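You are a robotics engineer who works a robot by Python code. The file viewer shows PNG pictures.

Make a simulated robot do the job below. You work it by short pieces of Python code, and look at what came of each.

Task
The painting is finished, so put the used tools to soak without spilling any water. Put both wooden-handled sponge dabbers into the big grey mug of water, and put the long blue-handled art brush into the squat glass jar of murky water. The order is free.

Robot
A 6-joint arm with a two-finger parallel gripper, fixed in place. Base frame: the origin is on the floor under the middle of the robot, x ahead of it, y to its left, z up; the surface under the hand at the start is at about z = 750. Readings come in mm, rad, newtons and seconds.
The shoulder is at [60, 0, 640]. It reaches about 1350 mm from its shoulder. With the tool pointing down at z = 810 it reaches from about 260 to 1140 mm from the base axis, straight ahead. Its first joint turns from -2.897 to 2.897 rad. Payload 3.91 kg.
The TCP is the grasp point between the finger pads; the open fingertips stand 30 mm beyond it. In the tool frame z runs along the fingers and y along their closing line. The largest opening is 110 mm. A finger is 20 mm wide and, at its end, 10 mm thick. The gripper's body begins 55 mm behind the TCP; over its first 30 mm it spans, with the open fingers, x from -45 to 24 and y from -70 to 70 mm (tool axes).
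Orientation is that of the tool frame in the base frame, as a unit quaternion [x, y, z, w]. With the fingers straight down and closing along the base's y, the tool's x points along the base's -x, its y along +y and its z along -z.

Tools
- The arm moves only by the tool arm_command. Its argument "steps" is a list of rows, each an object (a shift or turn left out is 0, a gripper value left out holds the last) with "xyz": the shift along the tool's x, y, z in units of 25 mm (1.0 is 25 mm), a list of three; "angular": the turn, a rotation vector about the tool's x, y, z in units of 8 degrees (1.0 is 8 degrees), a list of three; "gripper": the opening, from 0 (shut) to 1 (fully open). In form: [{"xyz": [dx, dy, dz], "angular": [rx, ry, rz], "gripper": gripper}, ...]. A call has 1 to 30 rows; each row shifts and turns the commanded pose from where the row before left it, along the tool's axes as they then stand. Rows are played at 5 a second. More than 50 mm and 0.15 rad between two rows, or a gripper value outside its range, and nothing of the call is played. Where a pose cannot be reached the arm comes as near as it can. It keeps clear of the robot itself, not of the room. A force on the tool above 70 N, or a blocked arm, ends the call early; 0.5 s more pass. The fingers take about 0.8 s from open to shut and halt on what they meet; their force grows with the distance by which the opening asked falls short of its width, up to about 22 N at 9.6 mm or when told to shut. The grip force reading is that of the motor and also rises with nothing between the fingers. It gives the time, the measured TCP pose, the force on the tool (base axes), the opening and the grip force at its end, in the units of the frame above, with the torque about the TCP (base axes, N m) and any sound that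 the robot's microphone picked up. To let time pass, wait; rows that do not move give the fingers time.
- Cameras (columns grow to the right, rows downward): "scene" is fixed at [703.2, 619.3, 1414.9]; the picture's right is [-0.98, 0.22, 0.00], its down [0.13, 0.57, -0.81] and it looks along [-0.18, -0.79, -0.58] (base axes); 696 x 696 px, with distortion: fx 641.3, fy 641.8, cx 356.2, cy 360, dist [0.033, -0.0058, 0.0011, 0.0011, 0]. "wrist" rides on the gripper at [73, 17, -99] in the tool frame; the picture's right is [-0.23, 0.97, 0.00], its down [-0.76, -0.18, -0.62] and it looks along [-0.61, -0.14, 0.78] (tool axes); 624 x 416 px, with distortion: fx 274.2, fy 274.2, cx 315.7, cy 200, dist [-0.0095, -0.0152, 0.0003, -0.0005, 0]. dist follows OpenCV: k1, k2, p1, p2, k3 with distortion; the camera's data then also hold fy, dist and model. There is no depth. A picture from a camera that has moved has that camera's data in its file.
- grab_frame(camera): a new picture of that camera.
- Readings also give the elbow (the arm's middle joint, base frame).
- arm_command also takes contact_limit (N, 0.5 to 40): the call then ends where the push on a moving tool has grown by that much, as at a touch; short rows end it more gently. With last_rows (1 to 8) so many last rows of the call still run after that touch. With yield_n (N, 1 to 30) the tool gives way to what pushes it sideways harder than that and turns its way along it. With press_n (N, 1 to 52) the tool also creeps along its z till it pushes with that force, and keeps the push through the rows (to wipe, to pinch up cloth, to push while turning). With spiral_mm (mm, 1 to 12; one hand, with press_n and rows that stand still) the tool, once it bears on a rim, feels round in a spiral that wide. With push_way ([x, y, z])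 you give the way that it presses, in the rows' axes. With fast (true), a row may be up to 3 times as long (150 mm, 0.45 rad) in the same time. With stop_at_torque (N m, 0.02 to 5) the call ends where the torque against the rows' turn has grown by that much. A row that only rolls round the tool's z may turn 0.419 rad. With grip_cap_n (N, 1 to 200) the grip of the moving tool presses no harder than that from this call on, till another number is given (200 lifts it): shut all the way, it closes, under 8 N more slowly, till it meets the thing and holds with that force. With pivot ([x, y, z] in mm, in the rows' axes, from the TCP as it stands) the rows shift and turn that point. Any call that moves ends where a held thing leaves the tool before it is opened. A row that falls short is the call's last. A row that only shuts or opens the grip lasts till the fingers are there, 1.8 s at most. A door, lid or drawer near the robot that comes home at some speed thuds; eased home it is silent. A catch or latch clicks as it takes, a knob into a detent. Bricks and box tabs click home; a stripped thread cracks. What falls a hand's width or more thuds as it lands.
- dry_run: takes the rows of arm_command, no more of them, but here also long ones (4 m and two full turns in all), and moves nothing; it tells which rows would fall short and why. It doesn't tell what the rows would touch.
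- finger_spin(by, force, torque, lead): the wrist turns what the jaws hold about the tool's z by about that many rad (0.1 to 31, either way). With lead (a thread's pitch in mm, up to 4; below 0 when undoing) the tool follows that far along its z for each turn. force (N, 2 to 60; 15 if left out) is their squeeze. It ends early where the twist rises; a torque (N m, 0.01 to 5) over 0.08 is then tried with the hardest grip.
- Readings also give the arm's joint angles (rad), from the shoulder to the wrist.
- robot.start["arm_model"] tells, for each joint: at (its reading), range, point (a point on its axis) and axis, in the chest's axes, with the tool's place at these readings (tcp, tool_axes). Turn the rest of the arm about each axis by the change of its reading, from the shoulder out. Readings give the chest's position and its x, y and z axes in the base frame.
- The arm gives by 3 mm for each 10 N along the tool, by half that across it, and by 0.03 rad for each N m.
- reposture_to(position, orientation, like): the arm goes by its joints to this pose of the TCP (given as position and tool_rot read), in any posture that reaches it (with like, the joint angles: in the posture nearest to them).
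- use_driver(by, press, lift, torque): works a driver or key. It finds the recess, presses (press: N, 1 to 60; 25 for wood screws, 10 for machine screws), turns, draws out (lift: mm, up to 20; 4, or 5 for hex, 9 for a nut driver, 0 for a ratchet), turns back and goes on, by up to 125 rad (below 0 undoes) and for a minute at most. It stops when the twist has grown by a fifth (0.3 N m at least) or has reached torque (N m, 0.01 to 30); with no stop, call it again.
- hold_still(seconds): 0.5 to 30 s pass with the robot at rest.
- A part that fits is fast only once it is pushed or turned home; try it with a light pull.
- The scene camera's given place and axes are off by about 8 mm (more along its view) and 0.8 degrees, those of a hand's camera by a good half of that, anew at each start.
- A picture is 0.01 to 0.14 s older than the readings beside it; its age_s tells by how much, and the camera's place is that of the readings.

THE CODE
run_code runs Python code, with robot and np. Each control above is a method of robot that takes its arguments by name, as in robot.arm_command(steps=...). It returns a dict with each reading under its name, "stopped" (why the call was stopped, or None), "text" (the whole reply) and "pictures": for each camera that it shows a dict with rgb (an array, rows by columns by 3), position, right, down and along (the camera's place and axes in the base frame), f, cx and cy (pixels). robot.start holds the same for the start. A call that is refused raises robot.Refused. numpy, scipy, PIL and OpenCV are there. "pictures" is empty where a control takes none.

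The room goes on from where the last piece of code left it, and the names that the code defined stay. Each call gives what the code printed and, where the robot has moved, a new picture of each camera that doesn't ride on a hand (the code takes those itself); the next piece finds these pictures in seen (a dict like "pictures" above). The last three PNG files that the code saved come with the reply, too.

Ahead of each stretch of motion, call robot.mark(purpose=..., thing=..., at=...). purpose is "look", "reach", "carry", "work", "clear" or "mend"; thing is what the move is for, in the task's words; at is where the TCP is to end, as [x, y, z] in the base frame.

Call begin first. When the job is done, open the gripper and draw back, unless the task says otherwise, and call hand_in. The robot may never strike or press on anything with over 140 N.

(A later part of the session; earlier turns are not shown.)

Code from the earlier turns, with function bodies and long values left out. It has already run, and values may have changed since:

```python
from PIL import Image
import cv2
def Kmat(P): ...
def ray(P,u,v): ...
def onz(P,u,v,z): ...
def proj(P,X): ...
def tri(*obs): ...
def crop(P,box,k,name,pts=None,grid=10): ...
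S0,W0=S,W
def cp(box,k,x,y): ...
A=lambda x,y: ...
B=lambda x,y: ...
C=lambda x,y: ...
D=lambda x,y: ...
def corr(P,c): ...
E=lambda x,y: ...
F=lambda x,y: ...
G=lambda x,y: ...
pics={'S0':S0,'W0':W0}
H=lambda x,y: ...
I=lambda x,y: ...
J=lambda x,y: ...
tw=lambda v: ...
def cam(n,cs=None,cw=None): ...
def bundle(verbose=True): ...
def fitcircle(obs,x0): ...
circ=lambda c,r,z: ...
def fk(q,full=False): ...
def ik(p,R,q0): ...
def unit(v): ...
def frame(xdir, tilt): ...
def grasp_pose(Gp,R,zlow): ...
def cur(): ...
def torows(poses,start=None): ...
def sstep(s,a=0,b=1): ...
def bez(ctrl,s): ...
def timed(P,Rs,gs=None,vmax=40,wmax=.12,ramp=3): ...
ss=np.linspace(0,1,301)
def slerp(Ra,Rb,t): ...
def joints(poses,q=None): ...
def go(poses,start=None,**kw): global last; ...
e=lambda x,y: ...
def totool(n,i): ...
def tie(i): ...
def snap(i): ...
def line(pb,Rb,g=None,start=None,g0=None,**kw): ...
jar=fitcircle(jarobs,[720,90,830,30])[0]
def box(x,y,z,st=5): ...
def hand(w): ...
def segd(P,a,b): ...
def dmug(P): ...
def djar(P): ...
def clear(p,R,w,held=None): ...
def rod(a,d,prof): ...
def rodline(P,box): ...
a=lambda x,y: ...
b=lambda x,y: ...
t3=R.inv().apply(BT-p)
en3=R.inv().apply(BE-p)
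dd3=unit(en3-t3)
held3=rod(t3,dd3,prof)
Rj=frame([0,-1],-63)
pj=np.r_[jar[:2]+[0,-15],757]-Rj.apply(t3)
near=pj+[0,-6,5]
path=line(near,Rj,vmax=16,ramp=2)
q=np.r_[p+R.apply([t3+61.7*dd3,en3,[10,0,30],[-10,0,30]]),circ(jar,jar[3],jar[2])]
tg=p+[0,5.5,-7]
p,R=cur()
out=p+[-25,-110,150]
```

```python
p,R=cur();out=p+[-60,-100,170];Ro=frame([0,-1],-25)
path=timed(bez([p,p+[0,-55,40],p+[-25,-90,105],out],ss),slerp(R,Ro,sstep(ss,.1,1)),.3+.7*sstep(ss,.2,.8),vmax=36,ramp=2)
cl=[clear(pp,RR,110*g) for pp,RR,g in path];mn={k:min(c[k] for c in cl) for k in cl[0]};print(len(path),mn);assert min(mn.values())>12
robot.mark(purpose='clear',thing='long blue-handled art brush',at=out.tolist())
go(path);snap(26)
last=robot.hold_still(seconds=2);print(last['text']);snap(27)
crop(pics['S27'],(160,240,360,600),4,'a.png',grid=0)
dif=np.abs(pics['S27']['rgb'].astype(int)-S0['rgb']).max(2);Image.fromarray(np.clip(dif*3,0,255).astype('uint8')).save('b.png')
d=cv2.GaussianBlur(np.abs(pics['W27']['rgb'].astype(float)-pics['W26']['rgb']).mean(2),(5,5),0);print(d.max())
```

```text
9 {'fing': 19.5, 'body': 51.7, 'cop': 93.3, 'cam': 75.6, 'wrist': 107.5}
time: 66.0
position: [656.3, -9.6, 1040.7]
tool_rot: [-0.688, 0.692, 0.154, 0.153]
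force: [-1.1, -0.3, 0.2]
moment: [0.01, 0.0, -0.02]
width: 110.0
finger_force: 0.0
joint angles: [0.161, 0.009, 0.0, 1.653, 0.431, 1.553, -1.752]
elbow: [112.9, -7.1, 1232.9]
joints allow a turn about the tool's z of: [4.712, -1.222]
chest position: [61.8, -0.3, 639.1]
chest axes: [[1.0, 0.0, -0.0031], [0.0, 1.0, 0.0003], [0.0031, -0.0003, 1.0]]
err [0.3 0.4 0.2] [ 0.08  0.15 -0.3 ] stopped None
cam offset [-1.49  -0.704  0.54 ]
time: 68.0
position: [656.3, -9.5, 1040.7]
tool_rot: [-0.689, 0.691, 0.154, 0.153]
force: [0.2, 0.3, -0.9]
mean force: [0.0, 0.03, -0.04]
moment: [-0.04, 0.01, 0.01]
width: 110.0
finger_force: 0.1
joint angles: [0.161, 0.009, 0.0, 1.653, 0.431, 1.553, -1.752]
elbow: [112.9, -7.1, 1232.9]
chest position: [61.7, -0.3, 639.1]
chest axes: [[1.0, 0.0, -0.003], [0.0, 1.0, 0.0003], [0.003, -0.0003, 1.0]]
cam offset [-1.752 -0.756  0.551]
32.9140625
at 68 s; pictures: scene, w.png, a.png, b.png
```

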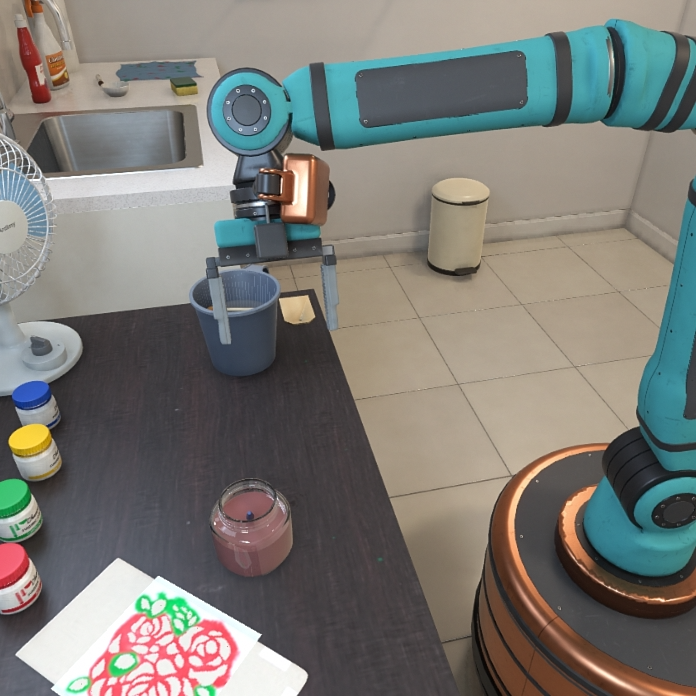

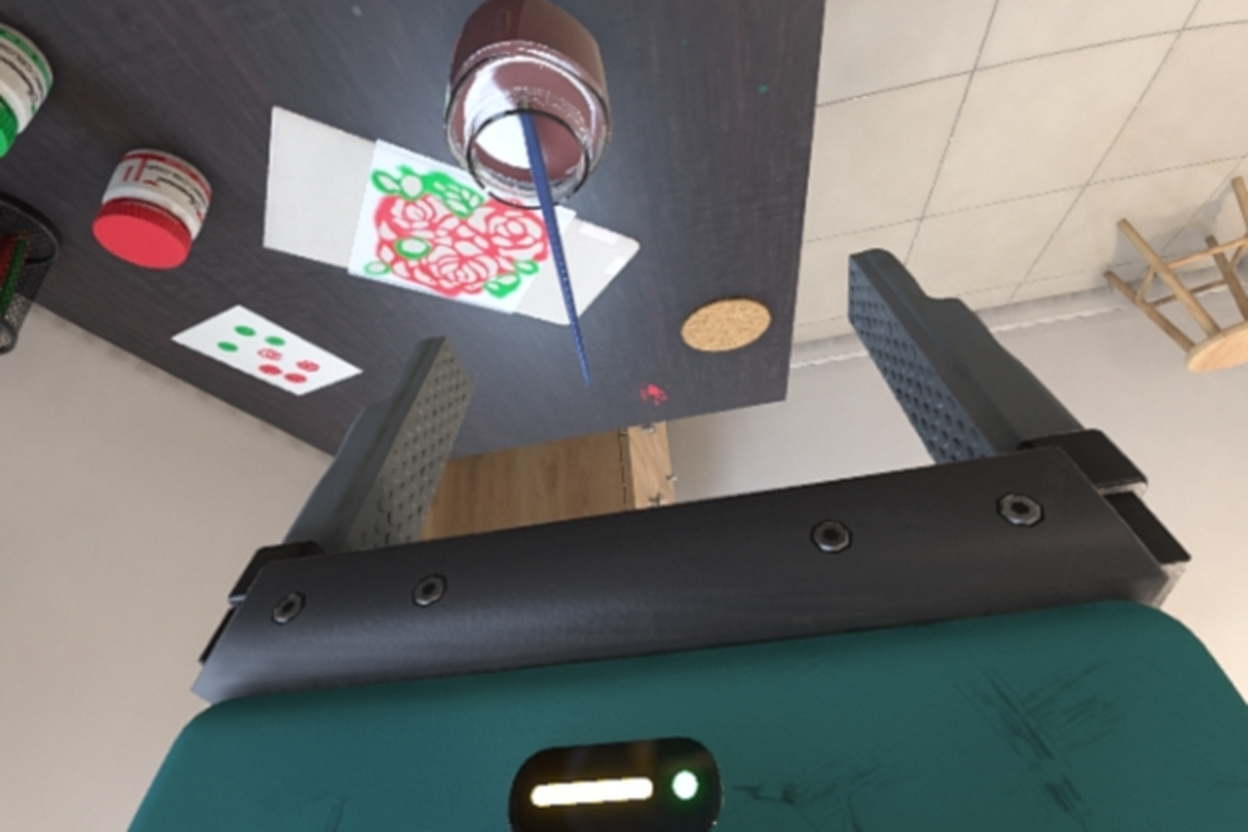

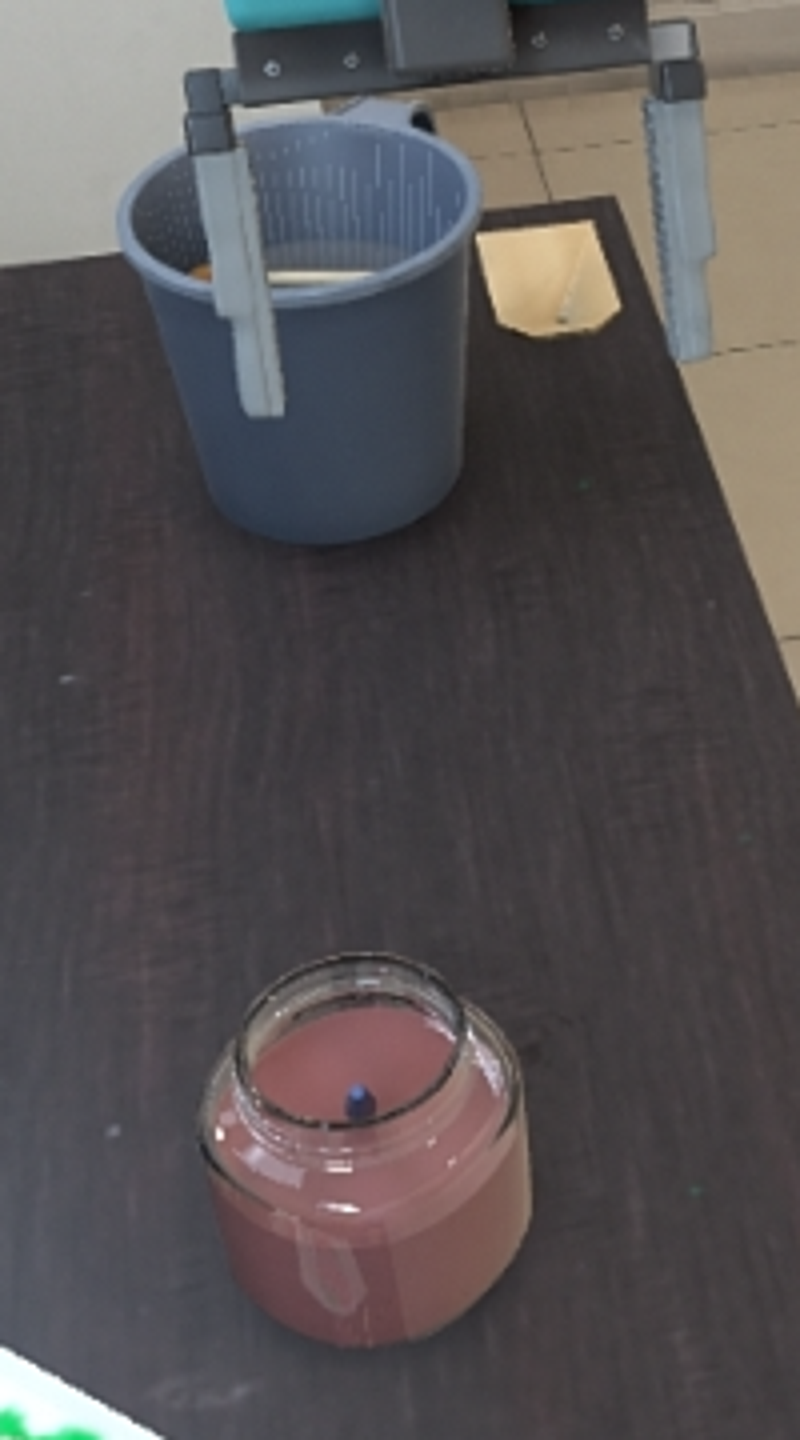

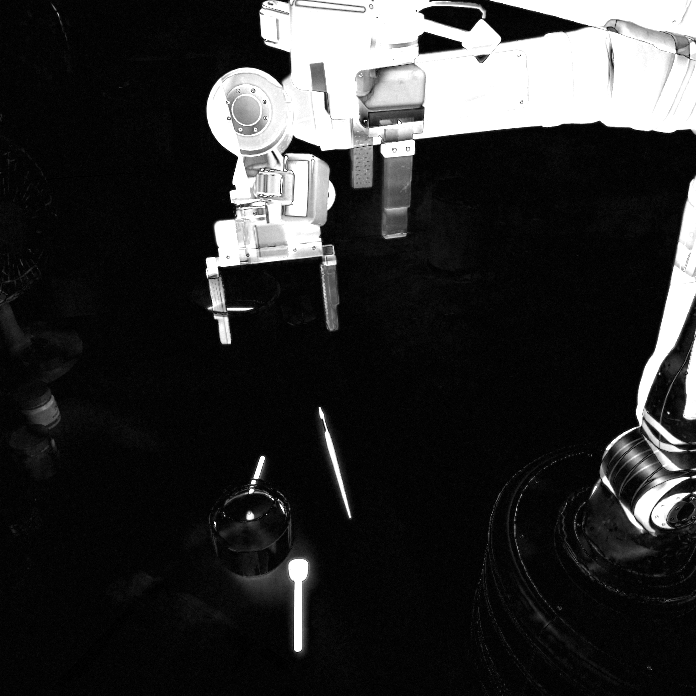

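Request:
hand_in()

```text
Handed in.
```

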